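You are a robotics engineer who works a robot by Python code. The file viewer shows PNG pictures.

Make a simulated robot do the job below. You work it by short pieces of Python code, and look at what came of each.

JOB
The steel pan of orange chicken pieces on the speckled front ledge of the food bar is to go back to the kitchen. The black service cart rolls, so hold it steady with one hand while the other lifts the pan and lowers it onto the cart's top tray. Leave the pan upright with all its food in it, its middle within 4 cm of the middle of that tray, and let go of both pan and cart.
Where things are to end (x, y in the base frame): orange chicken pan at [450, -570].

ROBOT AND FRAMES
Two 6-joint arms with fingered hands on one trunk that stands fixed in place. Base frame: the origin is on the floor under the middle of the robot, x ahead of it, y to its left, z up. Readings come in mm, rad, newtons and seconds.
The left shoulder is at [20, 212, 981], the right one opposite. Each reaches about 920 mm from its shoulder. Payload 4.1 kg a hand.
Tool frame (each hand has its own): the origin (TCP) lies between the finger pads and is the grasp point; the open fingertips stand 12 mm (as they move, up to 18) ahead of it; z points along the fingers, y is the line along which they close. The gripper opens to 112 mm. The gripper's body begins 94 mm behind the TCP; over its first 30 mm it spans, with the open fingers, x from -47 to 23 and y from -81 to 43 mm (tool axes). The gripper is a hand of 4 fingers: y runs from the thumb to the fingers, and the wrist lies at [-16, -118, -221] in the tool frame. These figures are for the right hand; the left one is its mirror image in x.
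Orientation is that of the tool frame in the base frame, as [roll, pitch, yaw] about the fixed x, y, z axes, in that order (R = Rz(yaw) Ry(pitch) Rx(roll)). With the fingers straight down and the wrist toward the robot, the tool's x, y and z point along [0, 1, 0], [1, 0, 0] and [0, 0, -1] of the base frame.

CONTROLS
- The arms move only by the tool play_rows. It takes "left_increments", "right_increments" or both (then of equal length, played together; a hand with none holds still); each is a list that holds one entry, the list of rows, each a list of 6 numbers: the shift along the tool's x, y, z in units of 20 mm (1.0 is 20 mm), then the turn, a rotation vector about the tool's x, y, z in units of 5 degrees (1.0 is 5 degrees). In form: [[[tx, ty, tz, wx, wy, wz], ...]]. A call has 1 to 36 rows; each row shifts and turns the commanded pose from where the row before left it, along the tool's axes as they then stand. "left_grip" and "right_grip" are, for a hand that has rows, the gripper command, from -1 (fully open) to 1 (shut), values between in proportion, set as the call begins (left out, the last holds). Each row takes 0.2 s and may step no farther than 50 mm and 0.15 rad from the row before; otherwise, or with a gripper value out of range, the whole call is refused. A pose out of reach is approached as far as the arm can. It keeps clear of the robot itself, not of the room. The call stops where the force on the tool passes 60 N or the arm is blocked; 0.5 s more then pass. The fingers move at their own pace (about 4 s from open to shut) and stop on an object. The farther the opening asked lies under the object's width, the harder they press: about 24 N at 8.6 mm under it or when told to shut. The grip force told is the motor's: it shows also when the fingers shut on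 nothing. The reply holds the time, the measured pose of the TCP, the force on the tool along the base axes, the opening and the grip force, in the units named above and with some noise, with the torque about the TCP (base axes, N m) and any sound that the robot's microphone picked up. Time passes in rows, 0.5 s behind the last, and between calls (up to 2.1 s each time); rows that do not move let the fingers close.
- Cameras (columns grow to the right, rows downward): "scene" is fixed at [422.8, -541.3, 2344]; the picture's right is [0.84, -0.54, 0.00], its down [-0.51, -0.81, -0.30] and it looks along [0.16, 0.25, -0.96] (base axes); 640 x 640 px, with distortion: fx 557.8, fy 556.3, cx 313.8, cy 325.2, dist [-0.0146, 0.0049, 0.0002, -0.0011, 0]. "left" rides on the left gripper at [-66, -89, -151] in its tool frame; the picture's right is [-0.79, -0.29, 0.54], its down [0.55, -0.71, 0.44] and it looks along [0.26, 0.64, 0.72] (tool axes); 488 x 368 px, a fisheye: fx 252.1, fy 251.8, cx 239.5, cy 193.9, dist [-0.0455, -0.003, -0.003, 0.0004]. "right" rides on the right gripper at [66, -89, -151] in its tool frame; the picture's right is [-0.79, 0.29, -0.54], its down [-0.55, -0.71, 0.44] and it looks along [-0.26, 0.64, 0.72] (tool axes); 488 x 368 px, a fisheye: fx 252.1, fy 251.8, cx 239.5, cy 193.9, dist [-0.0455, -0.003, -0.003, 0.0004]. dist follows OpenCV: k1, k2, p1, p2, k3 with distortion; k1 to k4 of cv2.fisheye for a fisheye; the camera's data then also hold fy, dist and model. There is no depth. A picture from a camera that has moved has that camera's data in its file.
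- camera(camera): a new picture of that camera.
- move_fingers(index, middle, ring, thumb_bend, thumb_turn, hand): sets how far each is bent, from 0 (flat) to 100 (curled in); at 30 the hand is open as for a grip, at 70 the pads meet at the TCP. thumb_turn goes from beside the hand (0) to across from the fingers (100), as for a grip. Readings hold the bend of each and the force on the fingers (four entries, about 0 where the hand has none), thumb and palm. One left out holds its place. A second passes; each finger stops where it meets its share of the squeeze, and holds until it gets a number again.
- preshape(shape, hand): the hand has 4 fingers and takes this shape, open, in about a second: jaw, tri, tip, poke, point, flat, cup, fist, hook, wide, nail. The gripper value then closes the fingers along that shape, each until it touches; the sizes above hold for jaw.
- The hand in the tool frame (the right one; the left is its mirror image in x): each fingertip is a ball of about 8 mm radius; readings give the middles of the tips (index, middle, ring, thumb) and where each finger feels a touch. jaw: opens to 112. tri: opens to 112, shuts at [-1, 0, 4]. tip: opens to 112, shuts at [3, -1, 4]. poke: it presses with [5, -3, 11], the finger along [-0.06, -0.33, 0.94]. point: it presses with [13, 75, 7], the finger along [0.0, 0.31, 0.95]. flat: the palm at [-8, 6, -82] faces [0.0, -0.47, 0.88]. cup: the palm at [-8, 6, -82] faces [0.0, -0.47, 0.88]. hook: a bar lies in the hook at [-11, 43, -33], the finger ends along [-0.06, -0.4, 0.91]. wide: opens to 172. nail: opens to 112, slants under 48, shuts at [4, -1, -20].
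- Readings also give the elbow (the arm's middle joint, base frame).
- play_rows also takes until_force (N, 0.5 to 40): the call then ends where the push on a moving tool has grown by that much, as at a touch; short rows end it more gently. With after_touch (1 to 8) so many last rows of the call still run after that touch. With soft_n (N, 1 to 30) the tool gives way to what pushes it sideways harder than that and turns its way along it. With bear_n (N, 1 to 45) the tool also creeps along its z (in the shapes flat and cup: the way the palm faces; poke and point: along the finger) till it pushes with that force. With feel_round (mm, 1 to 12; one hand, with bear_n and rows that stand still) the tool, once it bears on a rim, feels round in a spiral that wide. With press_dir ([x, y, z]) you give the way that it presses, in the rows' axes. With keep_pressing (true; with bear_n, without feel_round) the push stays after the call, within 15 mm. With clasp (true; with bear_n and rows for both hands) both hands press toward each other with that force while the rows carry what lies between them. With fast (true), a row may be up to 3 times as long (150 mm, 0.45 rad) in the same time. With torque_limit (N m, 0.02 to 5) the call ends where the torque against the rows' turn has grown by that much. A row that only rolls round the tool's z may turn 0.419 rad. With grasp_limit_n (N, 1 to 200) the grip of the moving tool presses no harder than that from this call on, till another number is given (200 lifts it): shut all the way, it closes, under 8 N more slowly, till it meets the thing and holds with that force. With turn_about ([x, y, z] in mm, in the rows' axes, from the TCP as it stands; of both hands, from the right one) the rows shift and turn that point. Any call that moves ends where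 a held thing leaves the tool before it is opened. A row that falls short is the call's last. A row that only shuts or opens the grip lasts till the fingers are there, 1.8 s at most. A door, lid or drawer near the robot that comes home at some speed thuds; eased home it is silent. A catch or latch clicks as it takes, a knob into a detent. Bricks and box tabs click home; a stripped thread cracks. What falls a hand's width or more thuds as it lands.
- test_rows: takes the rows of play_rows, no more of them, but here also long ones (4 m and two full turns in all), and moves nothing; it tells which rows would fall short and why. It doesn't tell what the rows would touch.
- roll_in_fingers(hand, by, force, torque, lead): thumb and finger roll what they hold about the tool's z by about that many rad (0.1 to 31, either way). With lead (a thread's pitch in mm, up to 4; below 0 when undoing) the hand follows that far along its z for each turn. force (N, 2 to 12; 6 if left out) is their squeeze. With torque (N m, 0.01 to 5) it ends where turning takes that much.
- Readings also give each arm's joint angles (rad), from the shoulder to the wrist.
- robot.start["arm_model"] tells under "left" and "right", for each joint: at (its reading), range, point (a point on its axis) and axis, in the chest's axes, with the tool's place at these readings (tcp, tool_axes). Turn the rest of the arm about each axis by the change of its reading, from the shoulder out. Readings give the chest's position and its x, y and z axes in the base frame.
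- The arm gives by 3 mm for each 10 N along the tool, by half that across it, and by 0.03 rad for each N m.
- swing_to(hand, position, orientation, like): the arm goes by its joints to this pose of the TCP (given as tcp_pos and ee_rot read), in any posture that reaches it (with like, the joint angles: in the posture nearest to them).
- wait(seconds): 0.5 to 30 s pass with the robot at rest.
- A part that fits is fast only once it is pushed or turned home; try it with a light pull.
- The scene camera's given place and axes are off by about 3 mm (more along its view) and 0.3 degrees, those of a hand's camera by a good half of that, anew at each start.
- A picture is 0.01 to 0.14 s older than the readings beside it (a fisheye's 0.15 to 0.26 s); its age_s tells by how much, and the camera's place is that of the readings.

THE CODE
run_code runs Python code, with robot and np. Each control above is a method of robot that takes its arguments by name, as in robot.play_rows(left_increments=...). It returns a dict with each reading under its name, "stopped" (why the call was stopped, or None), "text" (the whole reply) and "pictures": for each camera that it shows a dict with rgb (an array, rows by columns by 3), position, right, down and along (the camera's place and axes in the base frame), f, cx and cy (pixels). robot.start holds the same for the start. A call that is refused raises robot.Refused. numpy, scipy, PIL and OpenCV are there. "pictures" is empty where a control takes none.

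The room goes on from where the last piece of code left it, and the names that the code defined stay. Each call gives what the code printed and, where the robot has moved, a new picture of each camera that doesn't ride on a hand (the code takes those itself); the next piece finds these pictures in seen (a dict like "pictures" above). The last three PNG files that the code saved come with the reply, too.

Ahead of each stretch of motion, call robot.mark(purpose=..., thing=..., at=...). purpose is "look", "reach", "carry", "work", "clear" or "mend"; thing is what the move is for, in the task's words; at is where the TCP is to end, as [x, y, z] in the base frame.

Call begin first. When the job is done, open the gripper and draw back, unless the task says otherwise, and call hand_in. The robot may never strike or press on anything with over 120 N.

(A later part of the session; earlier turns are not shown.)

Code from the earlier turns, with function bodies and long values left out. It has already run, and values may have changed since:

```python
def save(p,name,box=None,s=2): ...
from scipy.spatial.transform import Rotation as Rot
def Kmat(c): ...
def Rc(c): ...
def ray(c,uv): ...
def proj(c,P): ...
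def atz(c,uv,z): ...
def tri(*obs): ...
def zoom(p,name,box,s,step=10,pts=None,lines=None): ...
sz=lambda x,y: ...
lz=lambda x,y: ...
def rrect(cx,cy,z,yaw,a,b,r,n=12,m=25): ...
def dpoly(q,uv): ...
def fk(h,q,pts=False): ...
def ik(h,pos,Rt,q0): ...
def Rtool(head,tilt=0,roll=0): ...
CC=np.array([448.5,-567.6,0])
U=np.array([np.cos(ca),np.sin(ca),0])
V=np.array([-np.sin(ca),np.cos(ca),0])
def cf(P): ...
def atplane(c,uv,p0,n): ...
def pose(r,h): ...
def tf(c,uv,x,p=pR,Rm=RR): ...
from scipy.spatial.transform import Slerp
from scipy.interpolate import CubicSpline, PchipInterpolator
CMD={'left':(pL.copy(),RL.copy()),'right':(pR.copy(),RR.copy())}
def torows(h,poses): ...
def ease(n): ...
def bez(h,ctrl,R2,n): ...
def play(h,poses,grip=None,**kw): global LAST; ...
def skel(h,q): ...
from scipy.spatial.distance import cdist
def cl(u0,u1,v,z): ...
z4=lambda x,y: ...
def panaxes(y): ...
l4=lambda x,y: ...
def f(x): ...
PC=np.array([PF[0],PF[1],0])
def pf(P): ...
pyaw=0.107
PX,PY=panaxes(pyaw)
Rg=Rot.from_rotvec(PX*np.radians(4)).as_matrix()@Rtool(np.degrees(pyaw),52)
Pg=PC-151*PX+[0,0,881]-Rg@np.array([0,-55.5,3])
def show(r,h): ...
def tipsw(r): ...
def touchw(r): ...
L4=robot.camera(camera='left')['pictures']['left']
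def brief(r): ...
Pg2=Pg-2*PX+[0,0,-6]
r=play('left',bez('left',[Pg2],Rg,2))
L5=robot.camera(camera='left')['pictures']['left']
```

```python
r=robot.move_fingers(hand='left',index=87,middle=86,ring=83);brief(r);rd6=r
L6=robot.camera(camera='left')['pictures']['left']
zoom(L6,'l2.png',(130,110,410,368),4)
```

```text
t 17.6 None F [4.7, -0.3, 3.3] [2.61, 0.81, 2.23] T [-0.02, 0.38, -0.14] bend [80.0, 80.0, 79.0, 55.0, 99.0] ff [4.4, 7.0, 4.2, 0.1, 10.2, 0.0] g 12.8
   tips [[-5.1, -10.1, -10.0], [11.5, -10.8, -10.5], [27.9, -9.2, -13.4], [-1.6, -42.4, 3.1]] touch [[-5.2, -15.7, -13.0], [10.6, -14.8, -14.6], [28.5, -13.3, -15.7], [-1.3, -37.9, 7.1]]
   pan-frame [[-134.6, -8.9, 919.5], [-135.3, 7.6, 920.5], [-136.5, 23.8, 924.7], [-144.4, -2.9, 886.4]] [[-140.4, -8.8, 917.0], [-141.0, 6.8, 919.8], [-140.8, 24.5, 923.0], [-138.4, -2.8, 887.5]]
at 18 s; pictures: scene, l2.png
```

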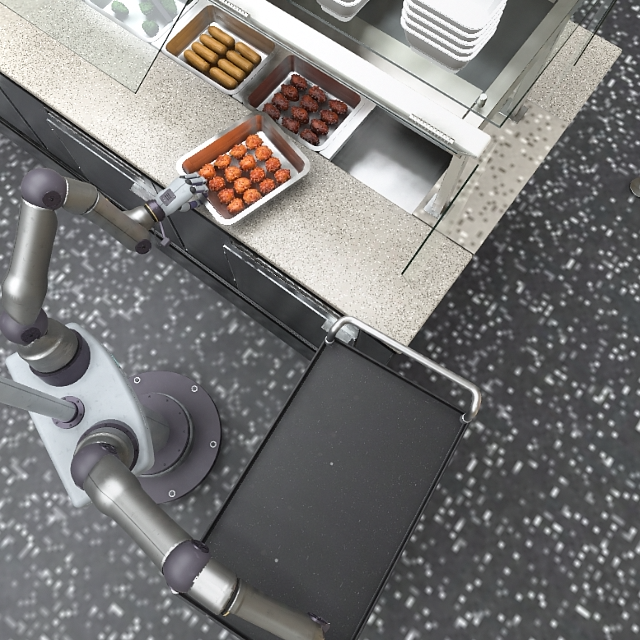

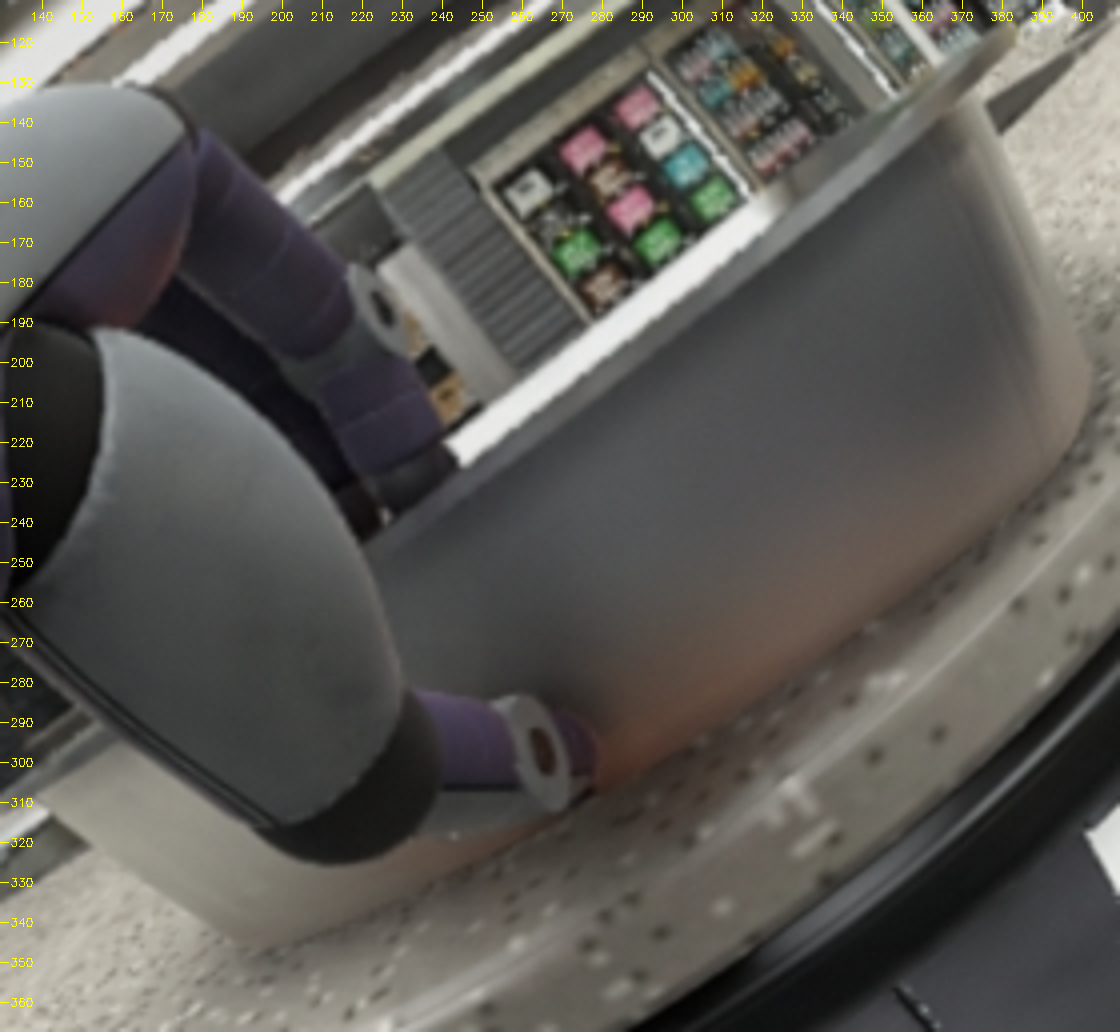

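```python
r=robot.wait(seconds=1.0);brief(r);rd6=r
L6=robot.camera(camera='left')['pictures']['left']
zoom(L6,'l2.png',(130,110,410,368),3)
```

```text
t 18.6 None F [4.6, 0.9, 3.0] [4.72, 0.26, 2.71] T [-0.06, 0.37, -0.17] bend [80.0, 80.0, 79.0, 55.0, 99.0] ff [4.3, 6.9, 4.2, 0.0, 10.4, 0.0] g 12.5
   tips [[-5.1, -10.1, -10.0], [11.5, -10.8, -10.5], [27.9, -9.2, -13.4], [-1.6, -42.4, 3.1]] touch [[-4.8, -14.9, -13.3], [10.2, -15.3, -13.7], [27.5, -13.3, -15.7], [-1.4, -37.8, 6.2]]
   pan-frame [[-134.5, -9.0, 919.6], [-135.2, 7.6, 920.5], [-136.4, 23.7, 924.7], [-144.3, -3.1, 886.4]] [[-140.1, -8.5, 917.9], [-140.5, 6.4, 918.9], [-140.8, 23.5, 922.9], [-139.0, -3.0, 888.1]]
at 19 s; pictures: scene, l2.png
```

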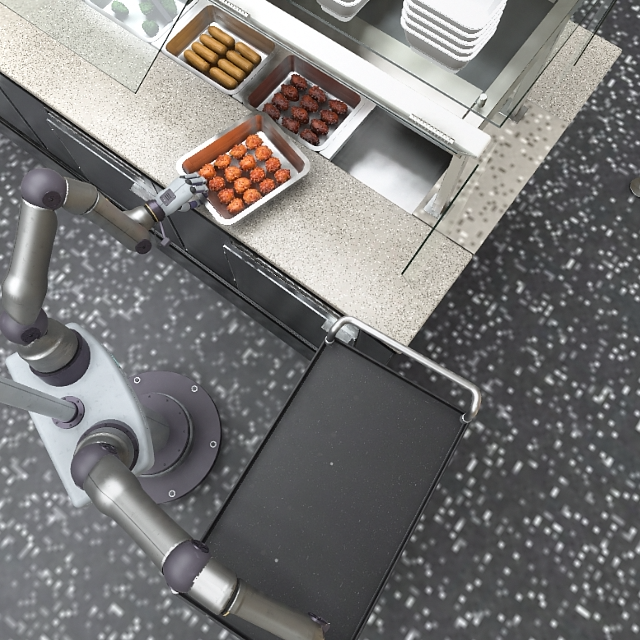

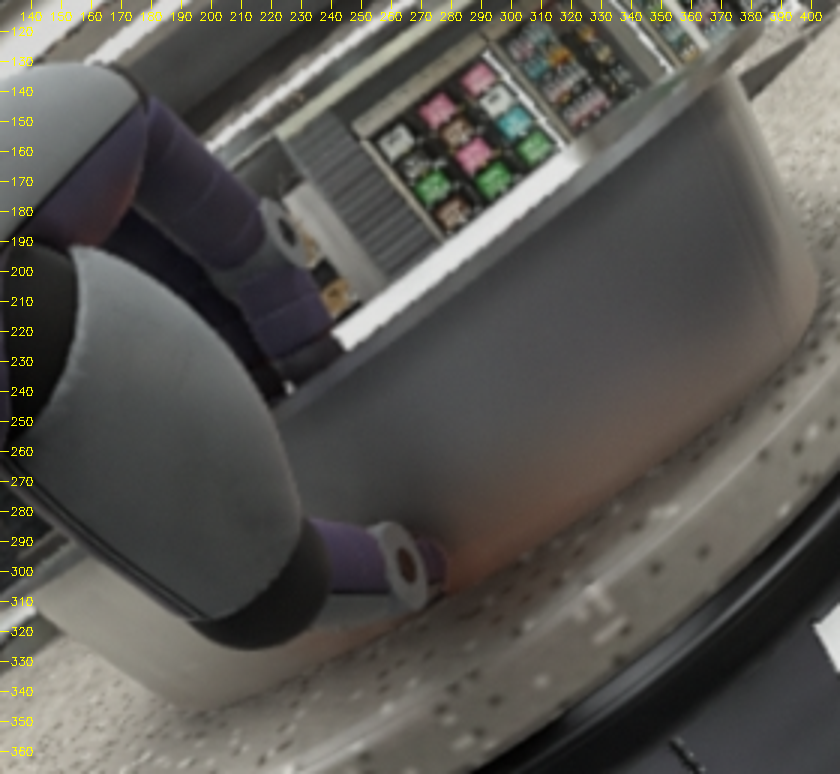

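```python
GP=np.array([5,-26,-3.])
def gpose(G,Rm): return (G-Rm@GP,Rm)
def gpath(G2,R2,n,ctrl=()):
    p,Rm=CMD['left'];P=np.array([p+Rm@GP,*ctrl,G2],float);sl=Slerp([0,1],Rot.from_matrix([Rm,R2]));out=[]
    for s in ease(n):
        Q=P.copy()
        while len(Q)>1: Q=Q[:-1]*(1-s)+Q[1:]*s
        out.append(gpose(Q[0],sl(min(s,1)).as_matrix()))
    return out
def pitched(Rm,deg,ax): return Rot.from_rotvec(-ax*np.radians(deg)).as_matrix()@Rm
G0=Pg2+Rg@GP
robot.mark(purpose='carry',thing='steel pan of orange chicken pieces',at=(np.array([450,-570,0])+128*V+[0,0,905]).round().tolist())
r=play('left',gpath(G0+[0,0,22]-3*PX,pitched(Rg,6,PY),7));brief(r);rd7=r
L7=robot.camera(camera='left')['pictures']['left']
zoom(L7,'l2.png',(130,80,440,368),3)
```

```text
stopped: None t 20.4
  left_tcp_pos [607.1, 331.7, 946.6]
  left_ee_rot [2.134, -0.071, 1.682]
  left_wrist_force [-4.5, 0.5, -0.7]
  left_wrist_torque [-0.08, 0.26, -0.03]
  left_grip_width 18.6
  left_gripper_force 6.5
  left_shape fingers
  left_bend [82.0, 83.0, 81.0, 55.0, 100.0]
  left_finger forces [2.7, 3.4, 0.0, 0.0, 8.0, 0.0]
  left_fingertips [[-3.8, -14.1, -12.9], [11.7, -15.6, -14.2], [27.2, -13.7, -17.0], [0.3, -44.2, 3.1]]
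  left_touch [[-4.6, -19.0, -8.9], [6.7, -18.5, -7.1], None, [1.0, -40.0, 6.8]]
  left_joint angles [0.126, 0.602, 0.0, 2.297, -0.054, -1.442, -0.408]
  left_elbow [258.3, 336.5, 1240.0]
  left joints allow a turn about the tool's z of [2.269, -3.316]
t 20.4 None F [-4.5, 0.5, -0.7] None T [-0.08, 0.26, -0.03] bend [82.0, 83.0, 81.0, 55.0, 100.0] ff [2.7, 3.4, 0.0, 0.0, 8.0, 0.0] g 6.5
   tips [[-3.8, -14.1, -12.9], [11.7, -15.6, -14.2], [27.2, -13.7, -17.0], [0.3, -44.2, 3.1]] touch [[-4.6, -19.0, -8.9], [6.7, -18.5, -7.1], None, [1.0, -40.0, 6.8]]
   pan-frame [[-145.2, -7.0, 941.3], [-147.2, 8.5, 941.8], [-148.6, 23.7, 946.0], [-147.8, -0.5, 907.7]] [[-144.5, -7.3, 935.0], [-142.7, 4.0, 935.3], None, [-142.4, 0.1, 909.3]]
at 20 s; pictures: scene, l2.png
```

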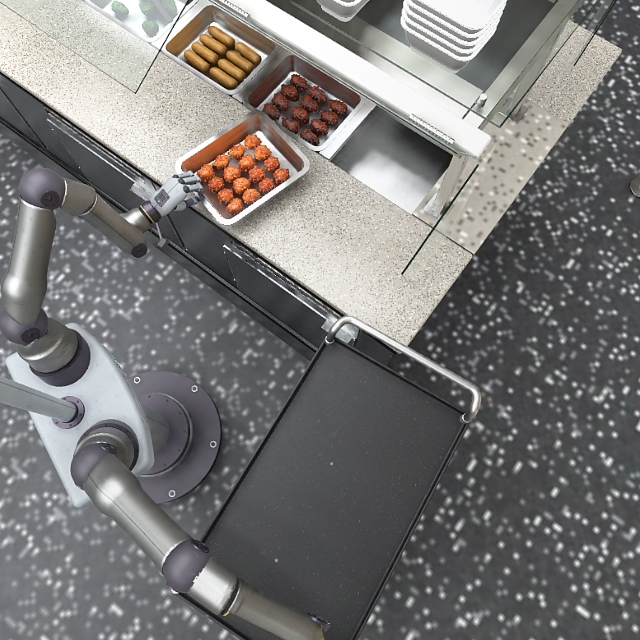

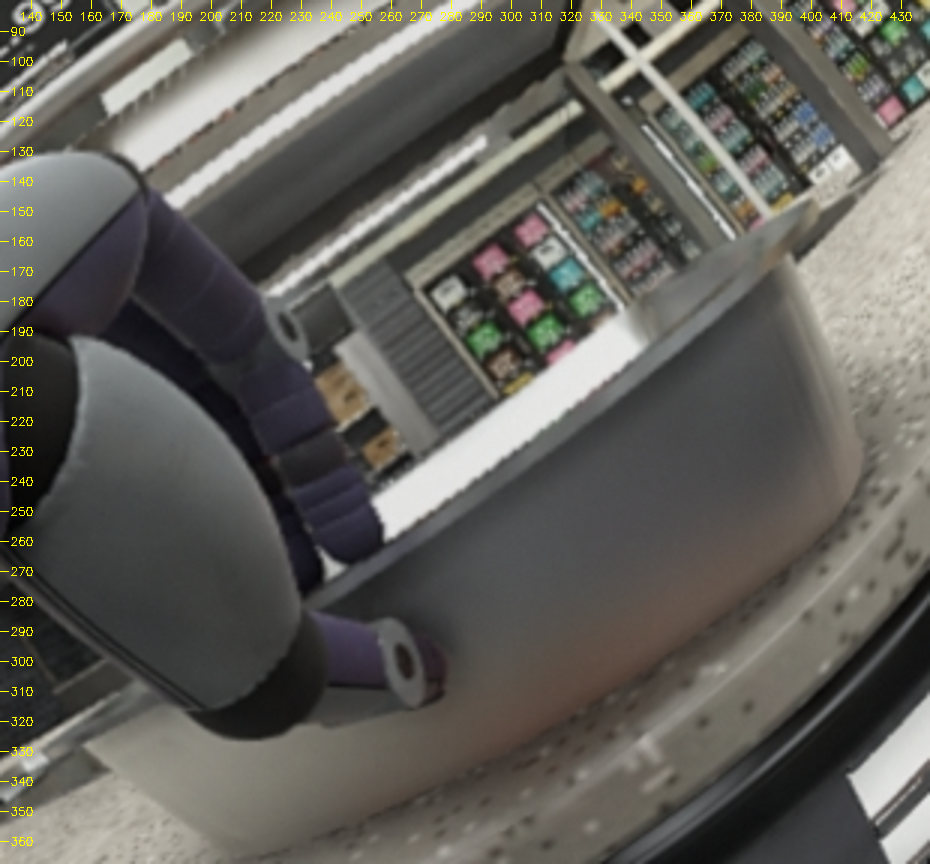

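```python
print([l for l in rd7['text'].split('\n') if not l.startswith(('left','right'))])
r=robot.wait(seconds=0.5);brief(r);rd8=r
Fs=[];Ts=[]
for i in range(3):
    rr=robot.camera(camera='left');print([k for k in rr])
L8=rr['pictures']['left']
S8=robot.camera(camera='scene')['pictures']['scene']
def panl(dx=0,dy=0,dyaw=0,z=934.5):
    c=PC+dx*PX+dy*PY
    return [rrect(c[0],c[1],z,pyaw+dyaw,164,137,43),rrect(c[0],c[1],z,pyaw+dyaw,146.5,120,26),rrect(c[0],c[1],z-65,pyaw+dyaw,139,112,20)]
zoom(L8,'l2.png',(130,80,440,368),3,lines=panl(6))
zoom(S8,'s.png',(150,90,330,250),5,lines=panl(6)[:2])
zoom(L6,'l3.png',(130,80,440,368),3,lines=panl(6))
```

```text
['time: 20.4', 'chest position: [0.4, -0.0, 980.0]', 'chest axes: [[1.0, 0.0, 0.0001], [0.0, 1.0, 0.0002], [-0.0001, -0.0002, 1.0]]']
t 20.9 None F [-2.7, -0.5, -0.7] [-4.05, -0.18, -0.33] T [-0.09, 0.23, -0.01] bend [82.0, 83.0, 81.0, 55.0, 100.0] ff [2.7, 3.6, 0.0, 0.1, 8.2, 0.1] g 6.9
   tips [[-3.8, -14.1, -12.9], [11.7, -15.6, -14.2], [27.2, -13.7, -17.0], [0.3, -44.2, 3.1]] touch [[-5.0, -19.2, -8.8], [7.7, -19.0, -7.9], None, [1.8, -40.1, 6.6]]
   pan-frame [[-145.2, -7.0, 941.3], [-147.2, 8.5, 941.8], [-148.6, 23.7, 946.0], [-147.8, -0.5, 907.7]] [[-144.5, -7.7, 934.7], [-143.7, 5.0, 935.3], None, [-142.7, 0.9, 909.4]]
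['stopped', 'text', 'taken', 'pictures']
['stopped', 'text', 'taken', 'pictures']
['stopped', 'text', 'taken', 'pictures']
at 21 s; pictures: scene, l2.png, s.png, l3.png
```

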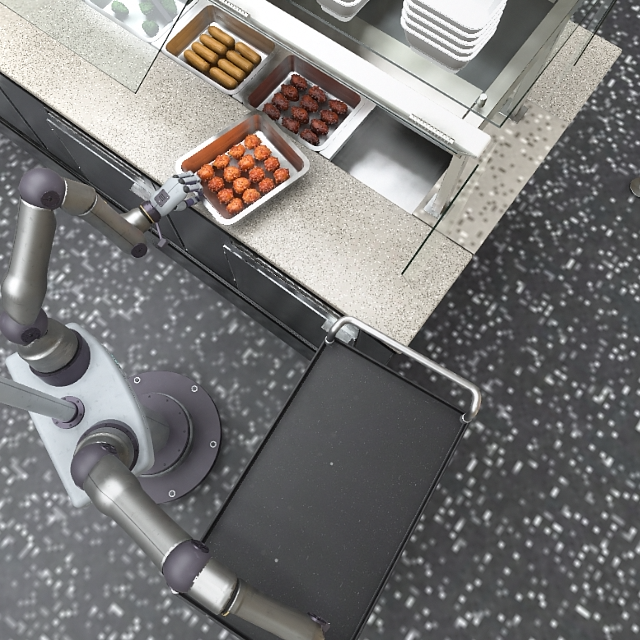

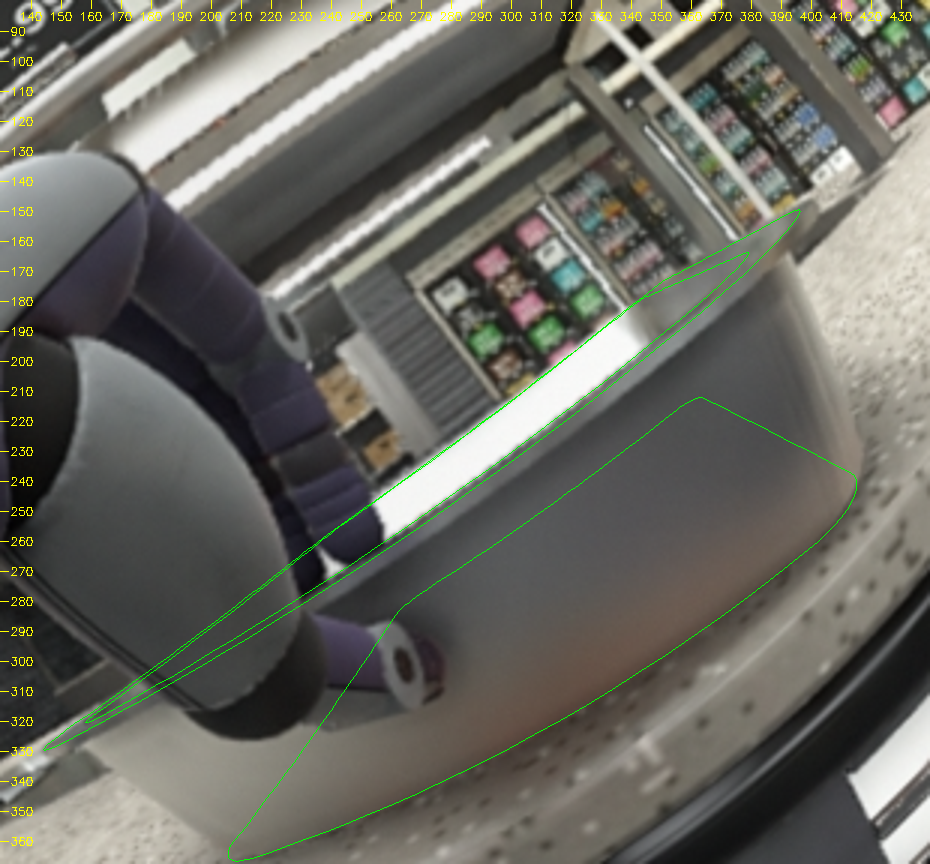

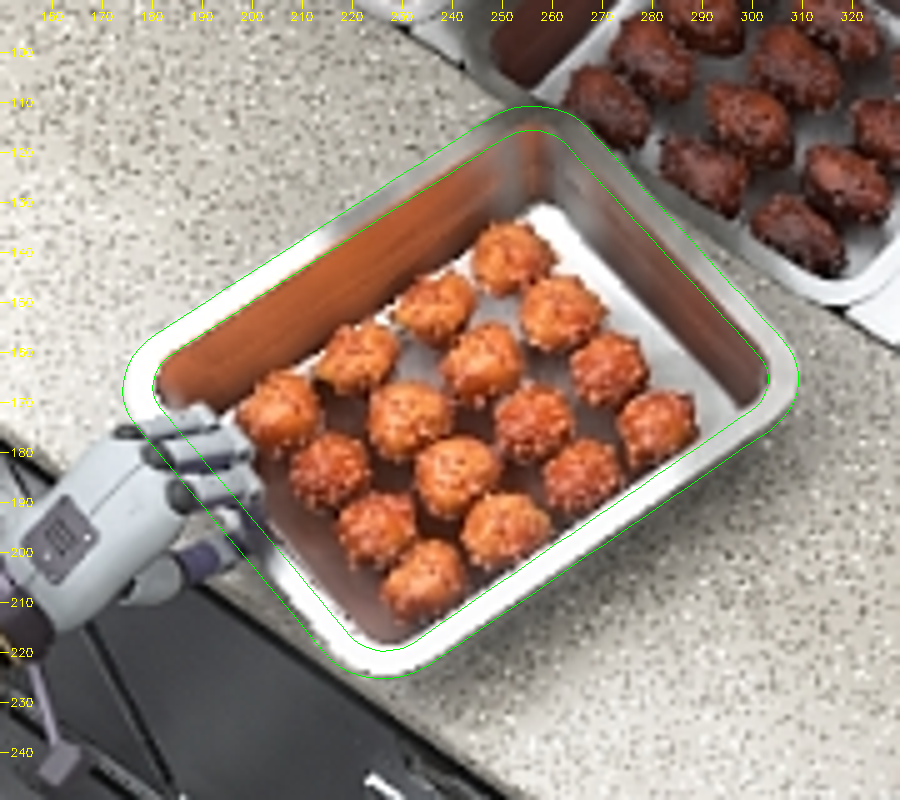

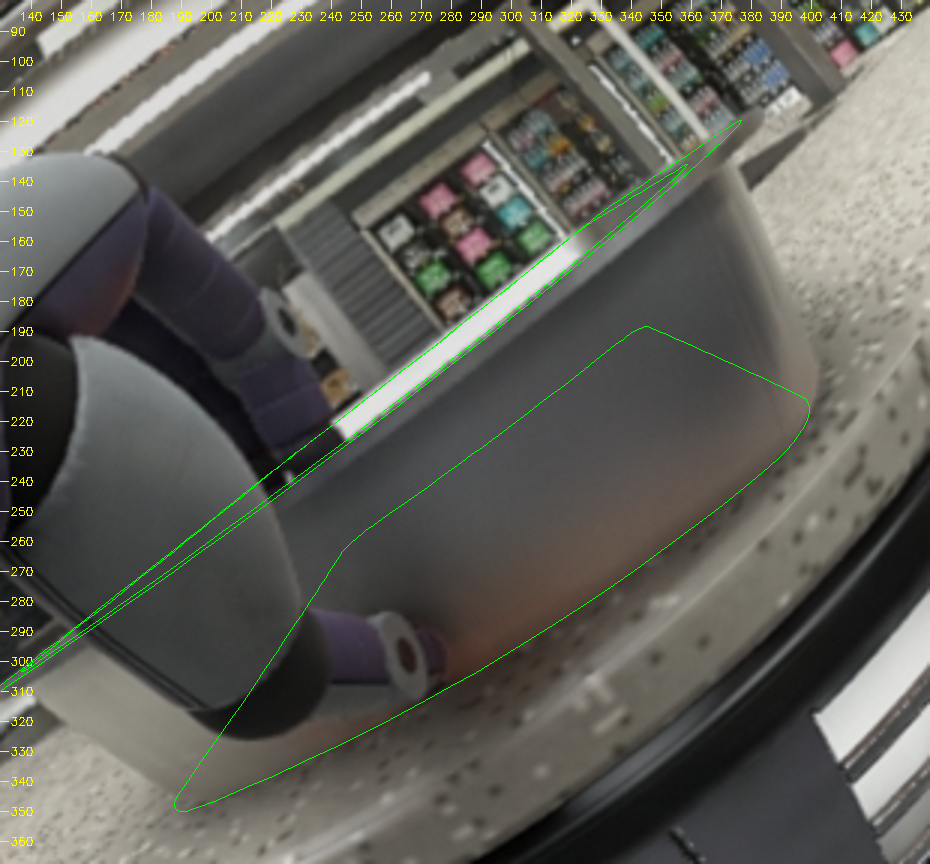

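```python
hd0=np.degrees(pyaw)
Pa=PC-140*PX-1*PY+[0,0,919];Ra=Rtool(hd0,38)
Pb=PC-138.5*PX-1*PY+[0,0,893];Rb=Rtool(hd0,28)
q=rd8['left_joint angles']
for p_,R_ in [(Pa,Ra),(Pb,Rb)]:
    q,e_=ik('left',p_,R_,q);print(q.round(2),round(e_,2),fk('left',q,1)[2][[3,5,6]].round().tolist())
robot.mark(purpose='mend',thing='steel pan of orange chicken pieces',at=Pb.round().tolist())
r=robot.move_fingers(hand='left',index=61,middle=61,ring=61);brief(r)
def playq(h,poses,grip=None,**kw):
    global LAST
    a={h+'_increments':torows(h,poses)}
    if grip is not None: a[h+'_grip']=grip
    r=robot.play_rows(**a,**kw);LAST=r
    CMD[h]=poses[-1] if not r['stopped'] else pose(r,h)
    print('tcp',r[h+'_tcp_pos'],'cmd',poses[-1][0].round(1),'rot',np.degrees(r[h+'_ee_rot']).round(1),'q',r[h+'_joint angles'],[l for l in r['text'].split('\n') if not l.startswith(('left','right','chest','time'))])
    return r
r=playq('left',bez('left',[Pa],Ra,6));brief(r)
L9=robot.camera(camera='left')['pictures']['left']
zoom(L9,'l2.png',(130,40,440,368),3,lines=panl(6))
```

```text
[ 0.09  0.47  0.    2.21  0.13 -0.91 -0.41] 0.0 [[220.0, 336.0, 1271.0], [364.0, 325.0, 1021.0], [431.0, 332.0, 1003.0]]
[ 0.08  0.48  0.    2.09  0.28 -0.64 -0.53] 0.0 [[223.0, 335.0, 1270.0], [386.0, 327.0, 1033.0], [449.0, 334.0, 1003.0]]
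t 22.2 None F [-2.3, 0.5, 0.7] [-3.03, 0.38, 0.05] T [-0.03, 0.07, 0.0] bend [62.0, 62.0, 61.0, 54.0, 97.0] ff [0.1, 0.0, 0.0, 0.0, 2.2, 0.1] g 1.2
   tips [[-7.9, 18.9, 4.3], [11.2, 17.7, 4.5], [30.2, 22.1, 0.0], [-5.9, -45.3, 2.8]] touch [None, None, None, [-6.2, -40.9, 7.9]]
   pan-frame [[-111.7, -11.2, 958.4], [-112.3, 8.0, 958.7], [-113.8, 26.5, 966.2], [-147.0, -5.4, 905.1]] [None, None, None, [-140.4, -5.7, 906.1]]
tcp [594.3, 333.0, 919.6] cmd [593.7 332.8 919. ] rot [141.7  -0.2  96.1] q [0.089, 0.471, 0.0, 2.215, 0.127, -0.911, -0.415] []
t 23.8 None F [0.9, -0.2, -1.3] None T [0.01, 0.01, 0.0] bend [61.0, 61.0, 61.0, 52.0, 100.0] ff [0.0, 0.0, 0.0, 0.0, 0.0, 0.0] g 0.1
   tips [[-8.6, 20.1, 3.4], [11.0, 20.3, 4.0], [30.2, 22.1, 0.0], [-0.1, -43.2, 2.6]] touch None
   pan-frame [[-121.5, -9.5, 929.3], [-121.0, 10.1, 929.1], [-122.1, 29.3, 933.4], [-171.7, -0.8, 890.8]] []
at 24 s; pictures: scene, l2.png
```

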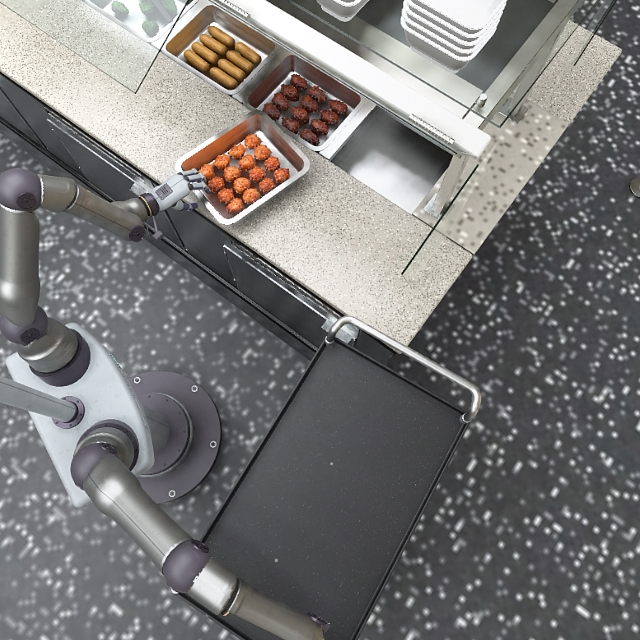

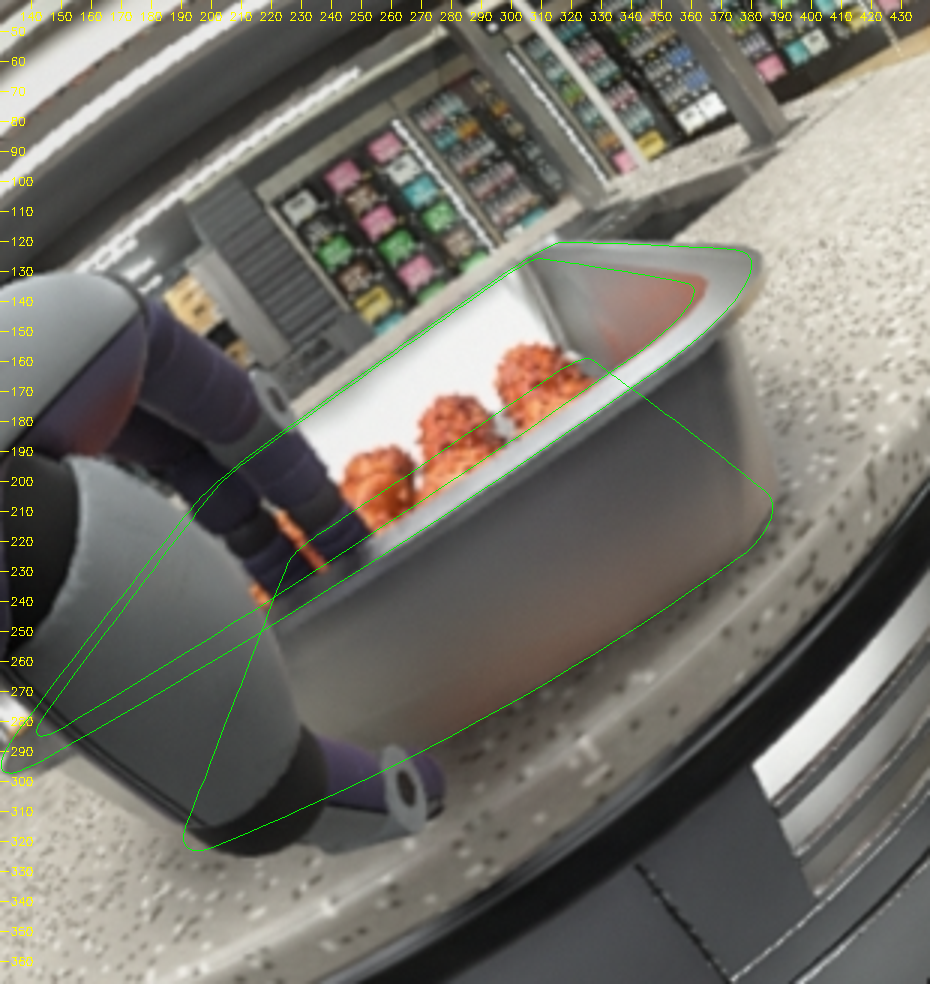

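```python
Pb=PC-138.5*PX-1*PY+[0,0,892.5]
r=playq('left',bez('left',[Pb],Rb,8),grip=0.62);brief(r)
if not r['stopped'] and np.linalg.norm(r['left_wrist_force'])<8:
    r=playq('left',[CMD['left']],grip=1.0);brief(r)
rd10=r
L10=robot.camera(camera='left')['pictures']['left']
zoom(L10,'l2.png',(100,20,420,340),3,lines=panl(6))
```

```text
tcp [595.5, 333.9, 893.0] cmd [595.2 332.9 892.5] rot [152.   -0.1  96.3] q [0.082, 0.48, 0.0, 2.087, 0.276, -0.639, -0.534] []
t 25.8 None F [0.6, -1.0, 0.8] None T [-0.01, 0.02, 0.0] bend [63.0, 62.0, 63.0, 63.0, 100.0] ff [0.1, 0.0, 0.1, 0.0, 0.7, 0.0] g 0.1
   tips [[-7.3, 17.8, 4.1], [10.4, 18.0, 5.2], [30.7, 19.0, -0.4], [0.5, -19.4, 2.8]] touch [None, None, None, [-4.7, -23.3, 13.9]]
   pan-frame [[-120.5, -7.3, 897.7], [-119.8, 10.4, 896.9], [-121.6, 30.7, 902.3], [-153.9, 0.4, 881.4]] [None, None, None, [-152.2, -4.8, 869.8]]
tcp [596.2, 333.1, 891.6] cmd [595.2 332.9 892.5] rot [152.   -0.2  96.1] q [0.084, 0.482, 0.0, 2.086, 0.274, -0.637, -0.536] []
t 27.1 None F [2.9, 0.9, -0.7] [0.78, 0.14, 0.41] T [0.05, 0.08, -0.06] bend [71.0, 70.0, 70.0, 69.0, 100.0] ff [8.9, 5.2, 3.2, 0.0, 15.3, 0.0] g 24.1
   tips [[-7.1, 6.7, 4.2], [12.0, 6.2, 3.2], [28.9, 7.1, 1.8], [-0.5, -7.5, 2.6]] touch [[-6.2, 0.9, 2.3], [11.1, 0.0, 3.6], [28.4, 2.7, -0.3], [0.3, -3.2, 5.0]]
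   pan-frame [[-129.6, -8.0, 891.0], [-130.5, 11.1, 891.7], [-130.4, 28.0, 893.4], [-142.9, -1.4, 885.8]] [[-135.6, -7.1, 890.0], [-135.8, 10.2, 888.5], [-135.2, 27.5, 893.2], [-138.0, -0.6, 885.7]]
at 27 s; pictures: scene, l2.png
```

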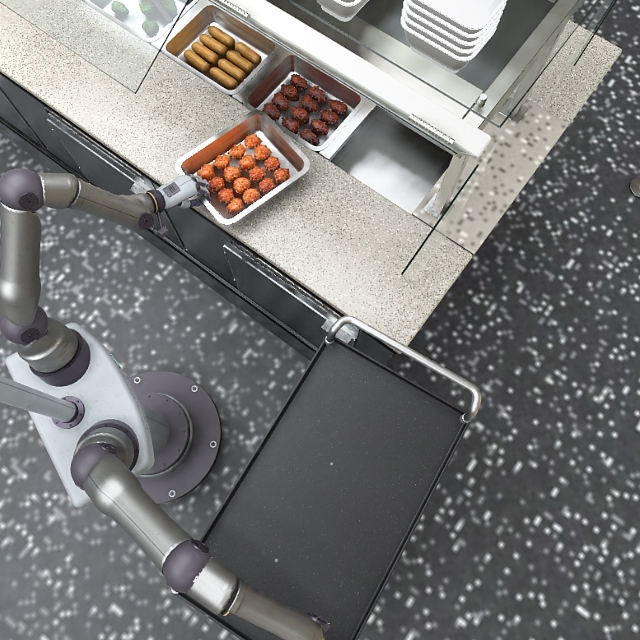

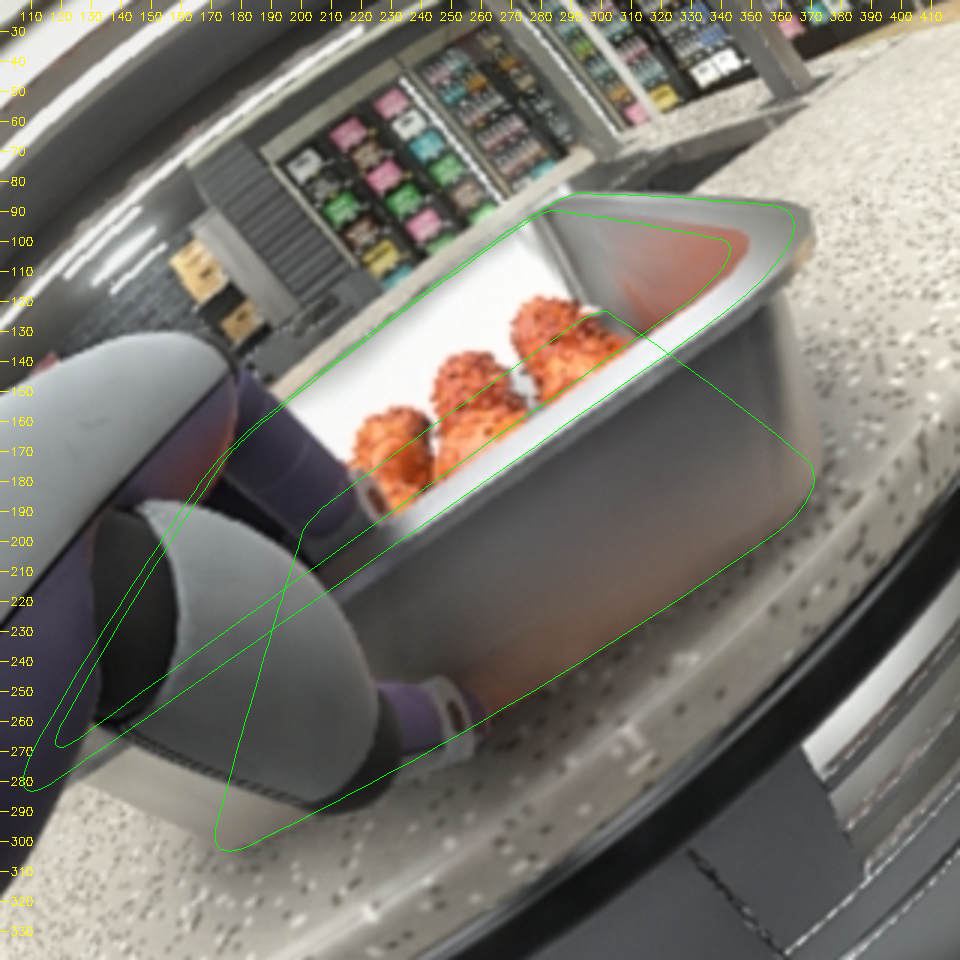

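```python
GP=np.array([0,-3,4.])
G0=Pb+Rb@GP
robot.mark(purpose='carry',thing='steel pan of orange chicken pieces',at=(np.array([450,-570,0])+142*V+[0,0,876]).round().tolist())
r=playq('left',gpath(G0+[0,0,10],Rtool(hd0,42),8));brief(r);rd11=r
L11=robot.camera(camera='left')['pictures']['left']
zoom(L11,'l2.png',(100,20,420,340),3,lines=panl(6))
```

```text
tcp [592.8, 333.2, 898.6] cmd [594.  332.8 902.5] rot [140.7   0.2  96.3] q [0.11, 0.534, 0.0, 2.243, 0.086, -1.021, -0.382] []
t 29.0 None F [-0.3, -0.6, -11.4] None T [-0.14, 1.45, 0.04] bend [71.0, 71.0, 71.0, 68.0, 100.0] ff [28.2, 3.9, 5.4, 0.0, 39.0, 0.1] g 23.9
   tips [[-7.1, 6.7, 4.2], [11.5, 3.8, 4.0], [28.8, 5.9, 1.1], [0.1, -11.6, 3.2]] touch [[-9.3, 19.1, -33.2], [11.2, -0.8, 0.9], [29.3, 1.7, -2.2], [-0.3, -7.5, 6.6]]
   pan-frame [[-133.0, -7.5, 899.6], [-135.4, 11.0, 897.9], [-135.7, 28.4, 901.4], [-147.8, -0.4, 888.8]] [[-147.1, -9.7, 936.4], [-141.0, 10.7, 897.4], [-141.1, 28.8, 901.3], [-142.5, -0.8, 888.7]]
at 29 s; pictures: scene, l2.png
```

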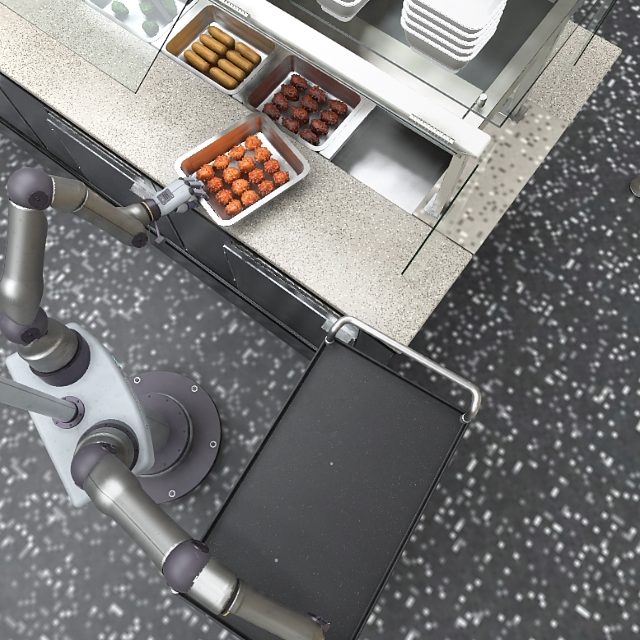

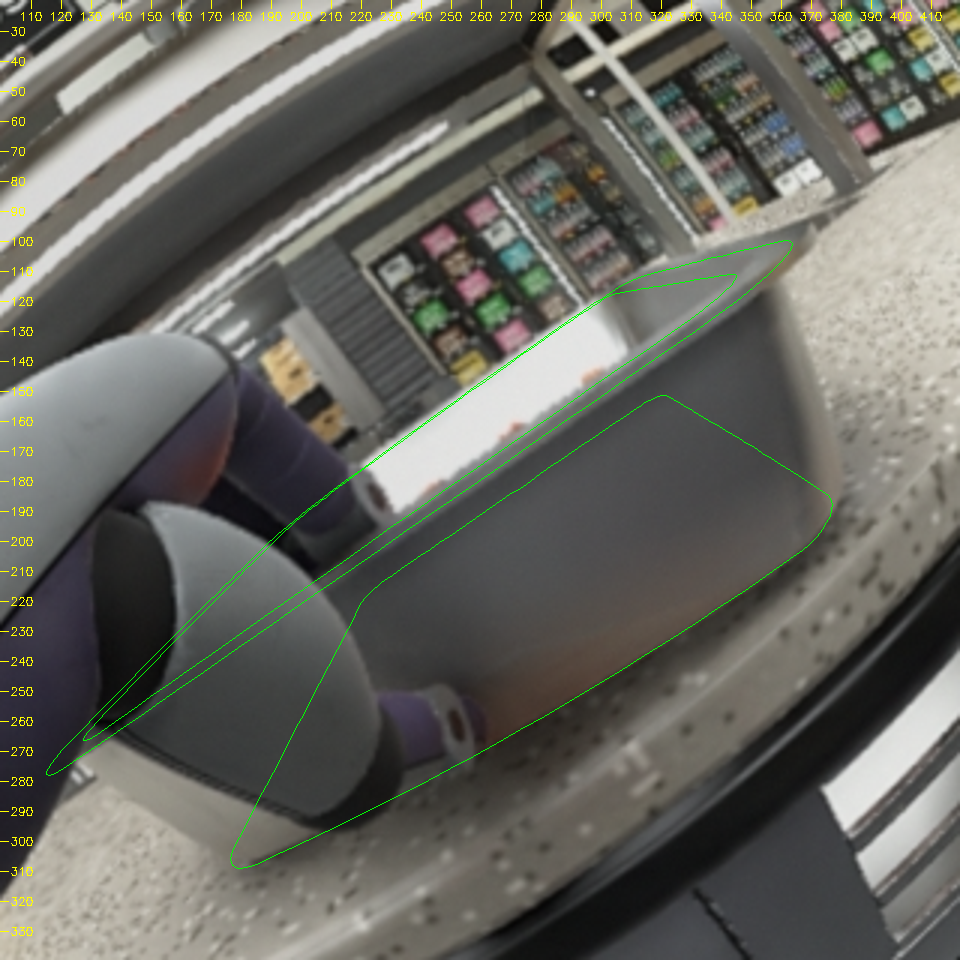

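```python
r=playq('left',gpath(G0+[0,0,55]-4*PX,Rtool(hd0,43),6));brief(r);rd12=r
L12=robot.camera(camera='left')['pictures']['left']
zoom(L12,'l2.png',(100,20,420,340),3,lines=panl(-4,z=982))
SH=np.array([20,212,0.]);TGT=np.array([450,-570,0.])
p0,R0_=CMD['left'];Gs=p0+R0_@GP
Ge=TGT+141*V+[0,0,Gs[2]-55+10-2.5-16+28]
def pol(G): d=G-SH;return np.hypot(d[0],d[1]),np.degrees(np.arctan2(d[1],d[0]))
(r0,t0),(r1,t1)=pol(Gs),pol(Ge)
ks=[0,.2,.45,.65,.82,1]
fr=PchipInterpolator(ks,[r0,r0-4,r0+5,r0+55,r1-45,r1])
ft=PchipInterpolator(ks,[t0,t0-14,-26,-45,-57,t1])
fz=PchipInterpolator(ks,[Gs[2],1005,1016,1012,985,Ge[2]])
carry=[]
for s in ease(30):
    th=float(ft(s));G=SH+float(fr(s))*np.array([np.cos(np.radians(th)),np.sin(np.radians(th)),0])+[0,0,float(fz(s))]
    hd=hd0+(-63.1-hd0)*(th-t0)/(t1-t0)
    carry.append((*gpose(G,Rtool(hd,43)),G,hd))
q=r['left_joint angles']
glass=np.linspace([950,-200,888],[843,-243,1189],20)
handle=np.array([CC+u*U+v*V+[0,0,935] for u in (370,430) for v in np.linspace(-210,210,22)])
skR=skel('right',r['right_joint angles'])
for p_,R_,G,hd in carry[1::2]:
    q,e_=ik('left',p_,R_,q);h_=np.radians(hd);c=G+141*np.array([np.cos(h_),np.sin(h_),0])
    rim=rrect(c[0],c[1],G[2]+40,h_,164,137,43);bot=np.concatenate([rrect(c[0],c[1],G[2]-25,h_,139*k,112*k,20*k) for k in (1,.7,.4)])
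    print(G.round(),round(hd),q.round(2),round(e_,1),'glass',cdist(rim,glass).min().round(),'handle',cdist(bot,handle).min().round(),'pan-R',cdist(rim,skR).min().round(),'arm-arm',cdist(skel('left',q),skR).min().round())
print(robot.test_rows(left_increments=torows('left',[c[:2] for c in carry]))['text'])
```

```text
tcp [591.1, 332.4, 945.9] cmd [590.  332.4 947.5] rot [137.5   0.2  95.8] q [0.08, 0.431, 0.0, 2.26, 0.093, -0.986, -0.389] []
t 30.8 None F [0.5, 0.3, -10.7] None T [-0.04, 1.55, 0.03] bend [70.0, 71.0, 70.0, 67.0, 100.0] ff [24.9, 2.1, 8.1, 0.0, 37.6, 0.1] g 23.5
   tips [[-7.1, 7.5, 4.3], [11.5, 3.8, 4.0], [29.4, 7.4, 0.9], [2.8, -13.7, 3.7]] touch [[-8.5, 20.2, -32.5], [11.0, -0.9, -0.4], [30.5, 16.3, -22.2], [0.8, -10.5, 6.5]]
   pan-frame [[-134.3, -8.2, 947.8], [-137.1, 10.4, 945.5], [-136.4, 28.3, 950.1], [-150.2, 1.7, 933.9]] [[-149.8, -9.4, 983.5], [-143.5, 9.9, 945.5], [-145.5, 29.5, 973.2], [-146.0, -0.3, 934.0]]
[591. 325. 948.] 5 [ 0.06  0.42  0.    2.26  0.11 -0.98 -0.4 ] 0.0 glass 428.0 handle 410.0 pan-R 704.0 arm-arm 424.0
[594. 302. 963.] 3 [ 0.01  0.39  0.    2.25  0.13 -0.93 -0.42] 0.0 glass 398.0 handle 383.0 pan-R 690.0 arm-arm 424.0
[597. 264. 984.] 0 [-0.08  0.37  0.    2.23  0.17 -0.86 -0.45] 0.0 glass 346.0 handle 338.0 pan-R 667.0 arm-arm 424.0
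[ 599.  211. 1002.] -5 [-0.18  0.36  0.    2.2   0.22 -0.8  -0.48] 0.0 glass 274.0 handle 273.0 pan-R 635.0 arm-arm 424.0
[ 595.  139. 1009.] -12 [-0.31  0.39  0.    2.19  0.23 -0.78 -0.48] 0.0 glass 181.0 handle 183.0 pan-R 590.0 arm-arm 424.0
[ 579.   49. 1014.] -21 [-0.46  0.44  0.    2.17  0.24 -0.76 -0.47] 0.0 glass 92.0 handle 75.0 pan-R 527.0 arm-arm 424.0
[ 549.  -46. 1016.] -30 [-0.61  0.5   0.    2.15  0.24 -0.75 -0.44] 0.0 glass 78.0 handle 56.0 pan-R 450.0 arm-arm 409.0
[ 512. -144. 1015.] -39 [-0.77  0.59  0.    2.09  0.22 -0.73 -0.4 ] 0.0 glass 70.0 handle 55.0 pan-R 369.0 arm-arm 352.0
[ 472. -237. 1012.] -48 [-0.9   0.7   0.    1.98  0.2  -0.69 -0.35] 0.0 glass 173.0 handle 57.0 pan-R 292.0 arm-arm 295.0
[ 431. -323. 1002.] -55 [-1.01  0.82  0.    1.85  0.18 -0.65 -0.31] 0.0 glass 283.0 handle 134.0 pan-R 227.0 arm-arm 240.0
[ 404. -383.  984.] -60 [-1.08  0.94  0.    1.73  0.16 -0.63 -0.28] 0.0 glass 351.0 handle 200.0 pan-R 159.0 arm-arm 205.0
[ 392. -414.  960.] -62 [-1.11  1.03  0.    1.66  0.13 -0.64 -0.25] 0.0 glass 387.0 handle 233.0 pan-R 122.0 arm-arm 192.0
[ 386. -434.  934.] -63 [-1.12  1.11  0.    1.61  0.11 -0.67 -0.23] 0.0 glass 410.0 handle 253.0 pan-R 110.0 arm-arm 192.0
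[ 385. -442.  914.] -63 [-1.12  1.16  0.    1.59  0.1  -0.69 -0.22] 0.0 glass 421.0 handle 261.0 pan-R 115.0 arm-arm 199.0
[ 386. -444.  907.] -63 [-1.11  1.17  0.    1.58  0.1  -0.7  -0.22] 0.0 glass 424.0 handle 263.0 pan-R 119.0 arm-arm 202.0
every row is in reach
left fingertips at the last pose, as now bent (base frame): [[383.0, -454.0, 914.0], [398.0, -444.0, 912.0], [414.0, -436.0, 916.0], [384.0, -436.0, 899.0]]
at 31 s; pictures: scene, l2.png
```

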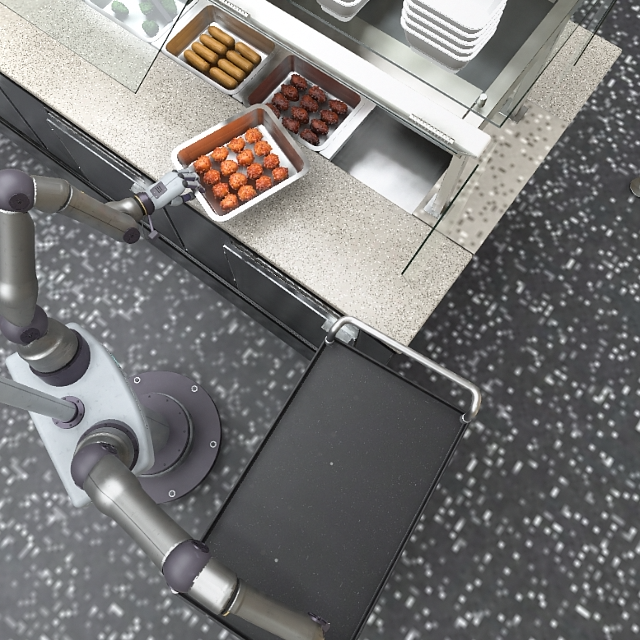

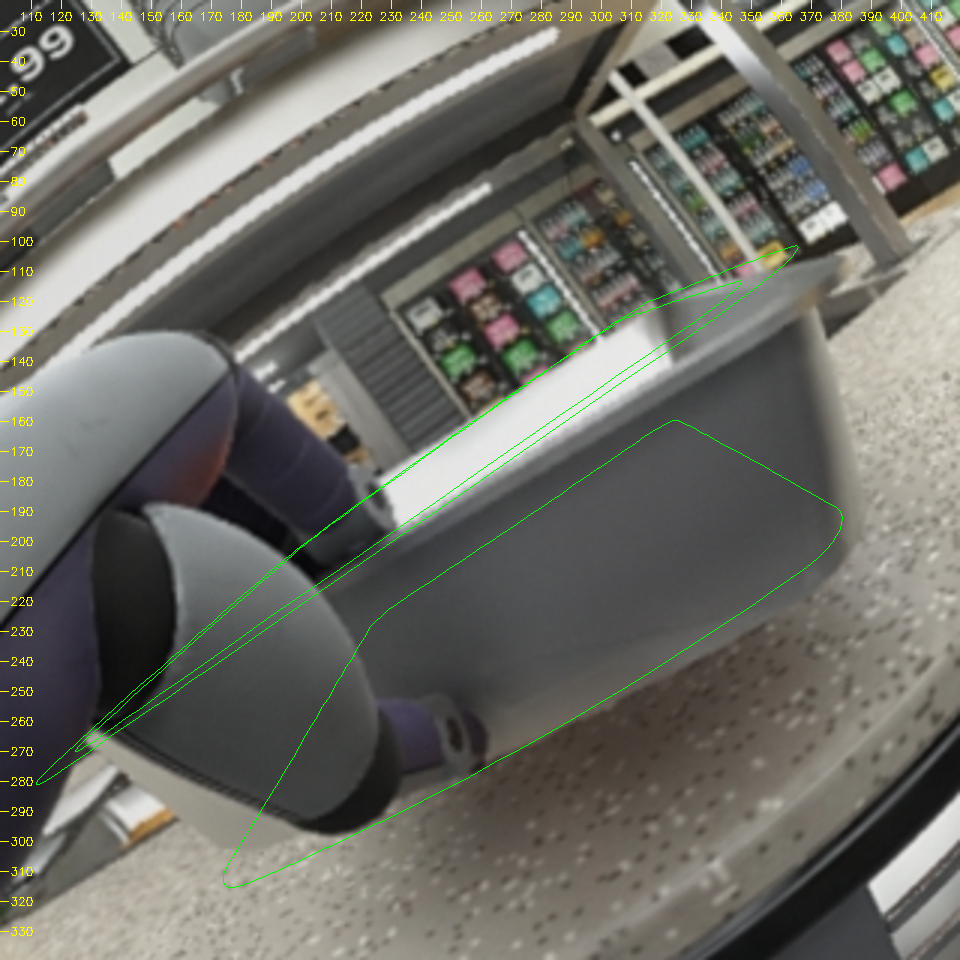

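```python
L13=robot.camera(camera='left')['pictures']['left'];S13=robot.camera(camera='scene')['pictures']['scene']
zoom(L13,'l2.png',(120,80,400,330),4)
zoom(S13,'s.png',(150,80,330,240),6)
print(np.abs(L13['rgb'].astype(int)-L12['rgb']).mean())
```

```text
3.4832019185079592
at 31 s; pictures: l2.png, s.png
```

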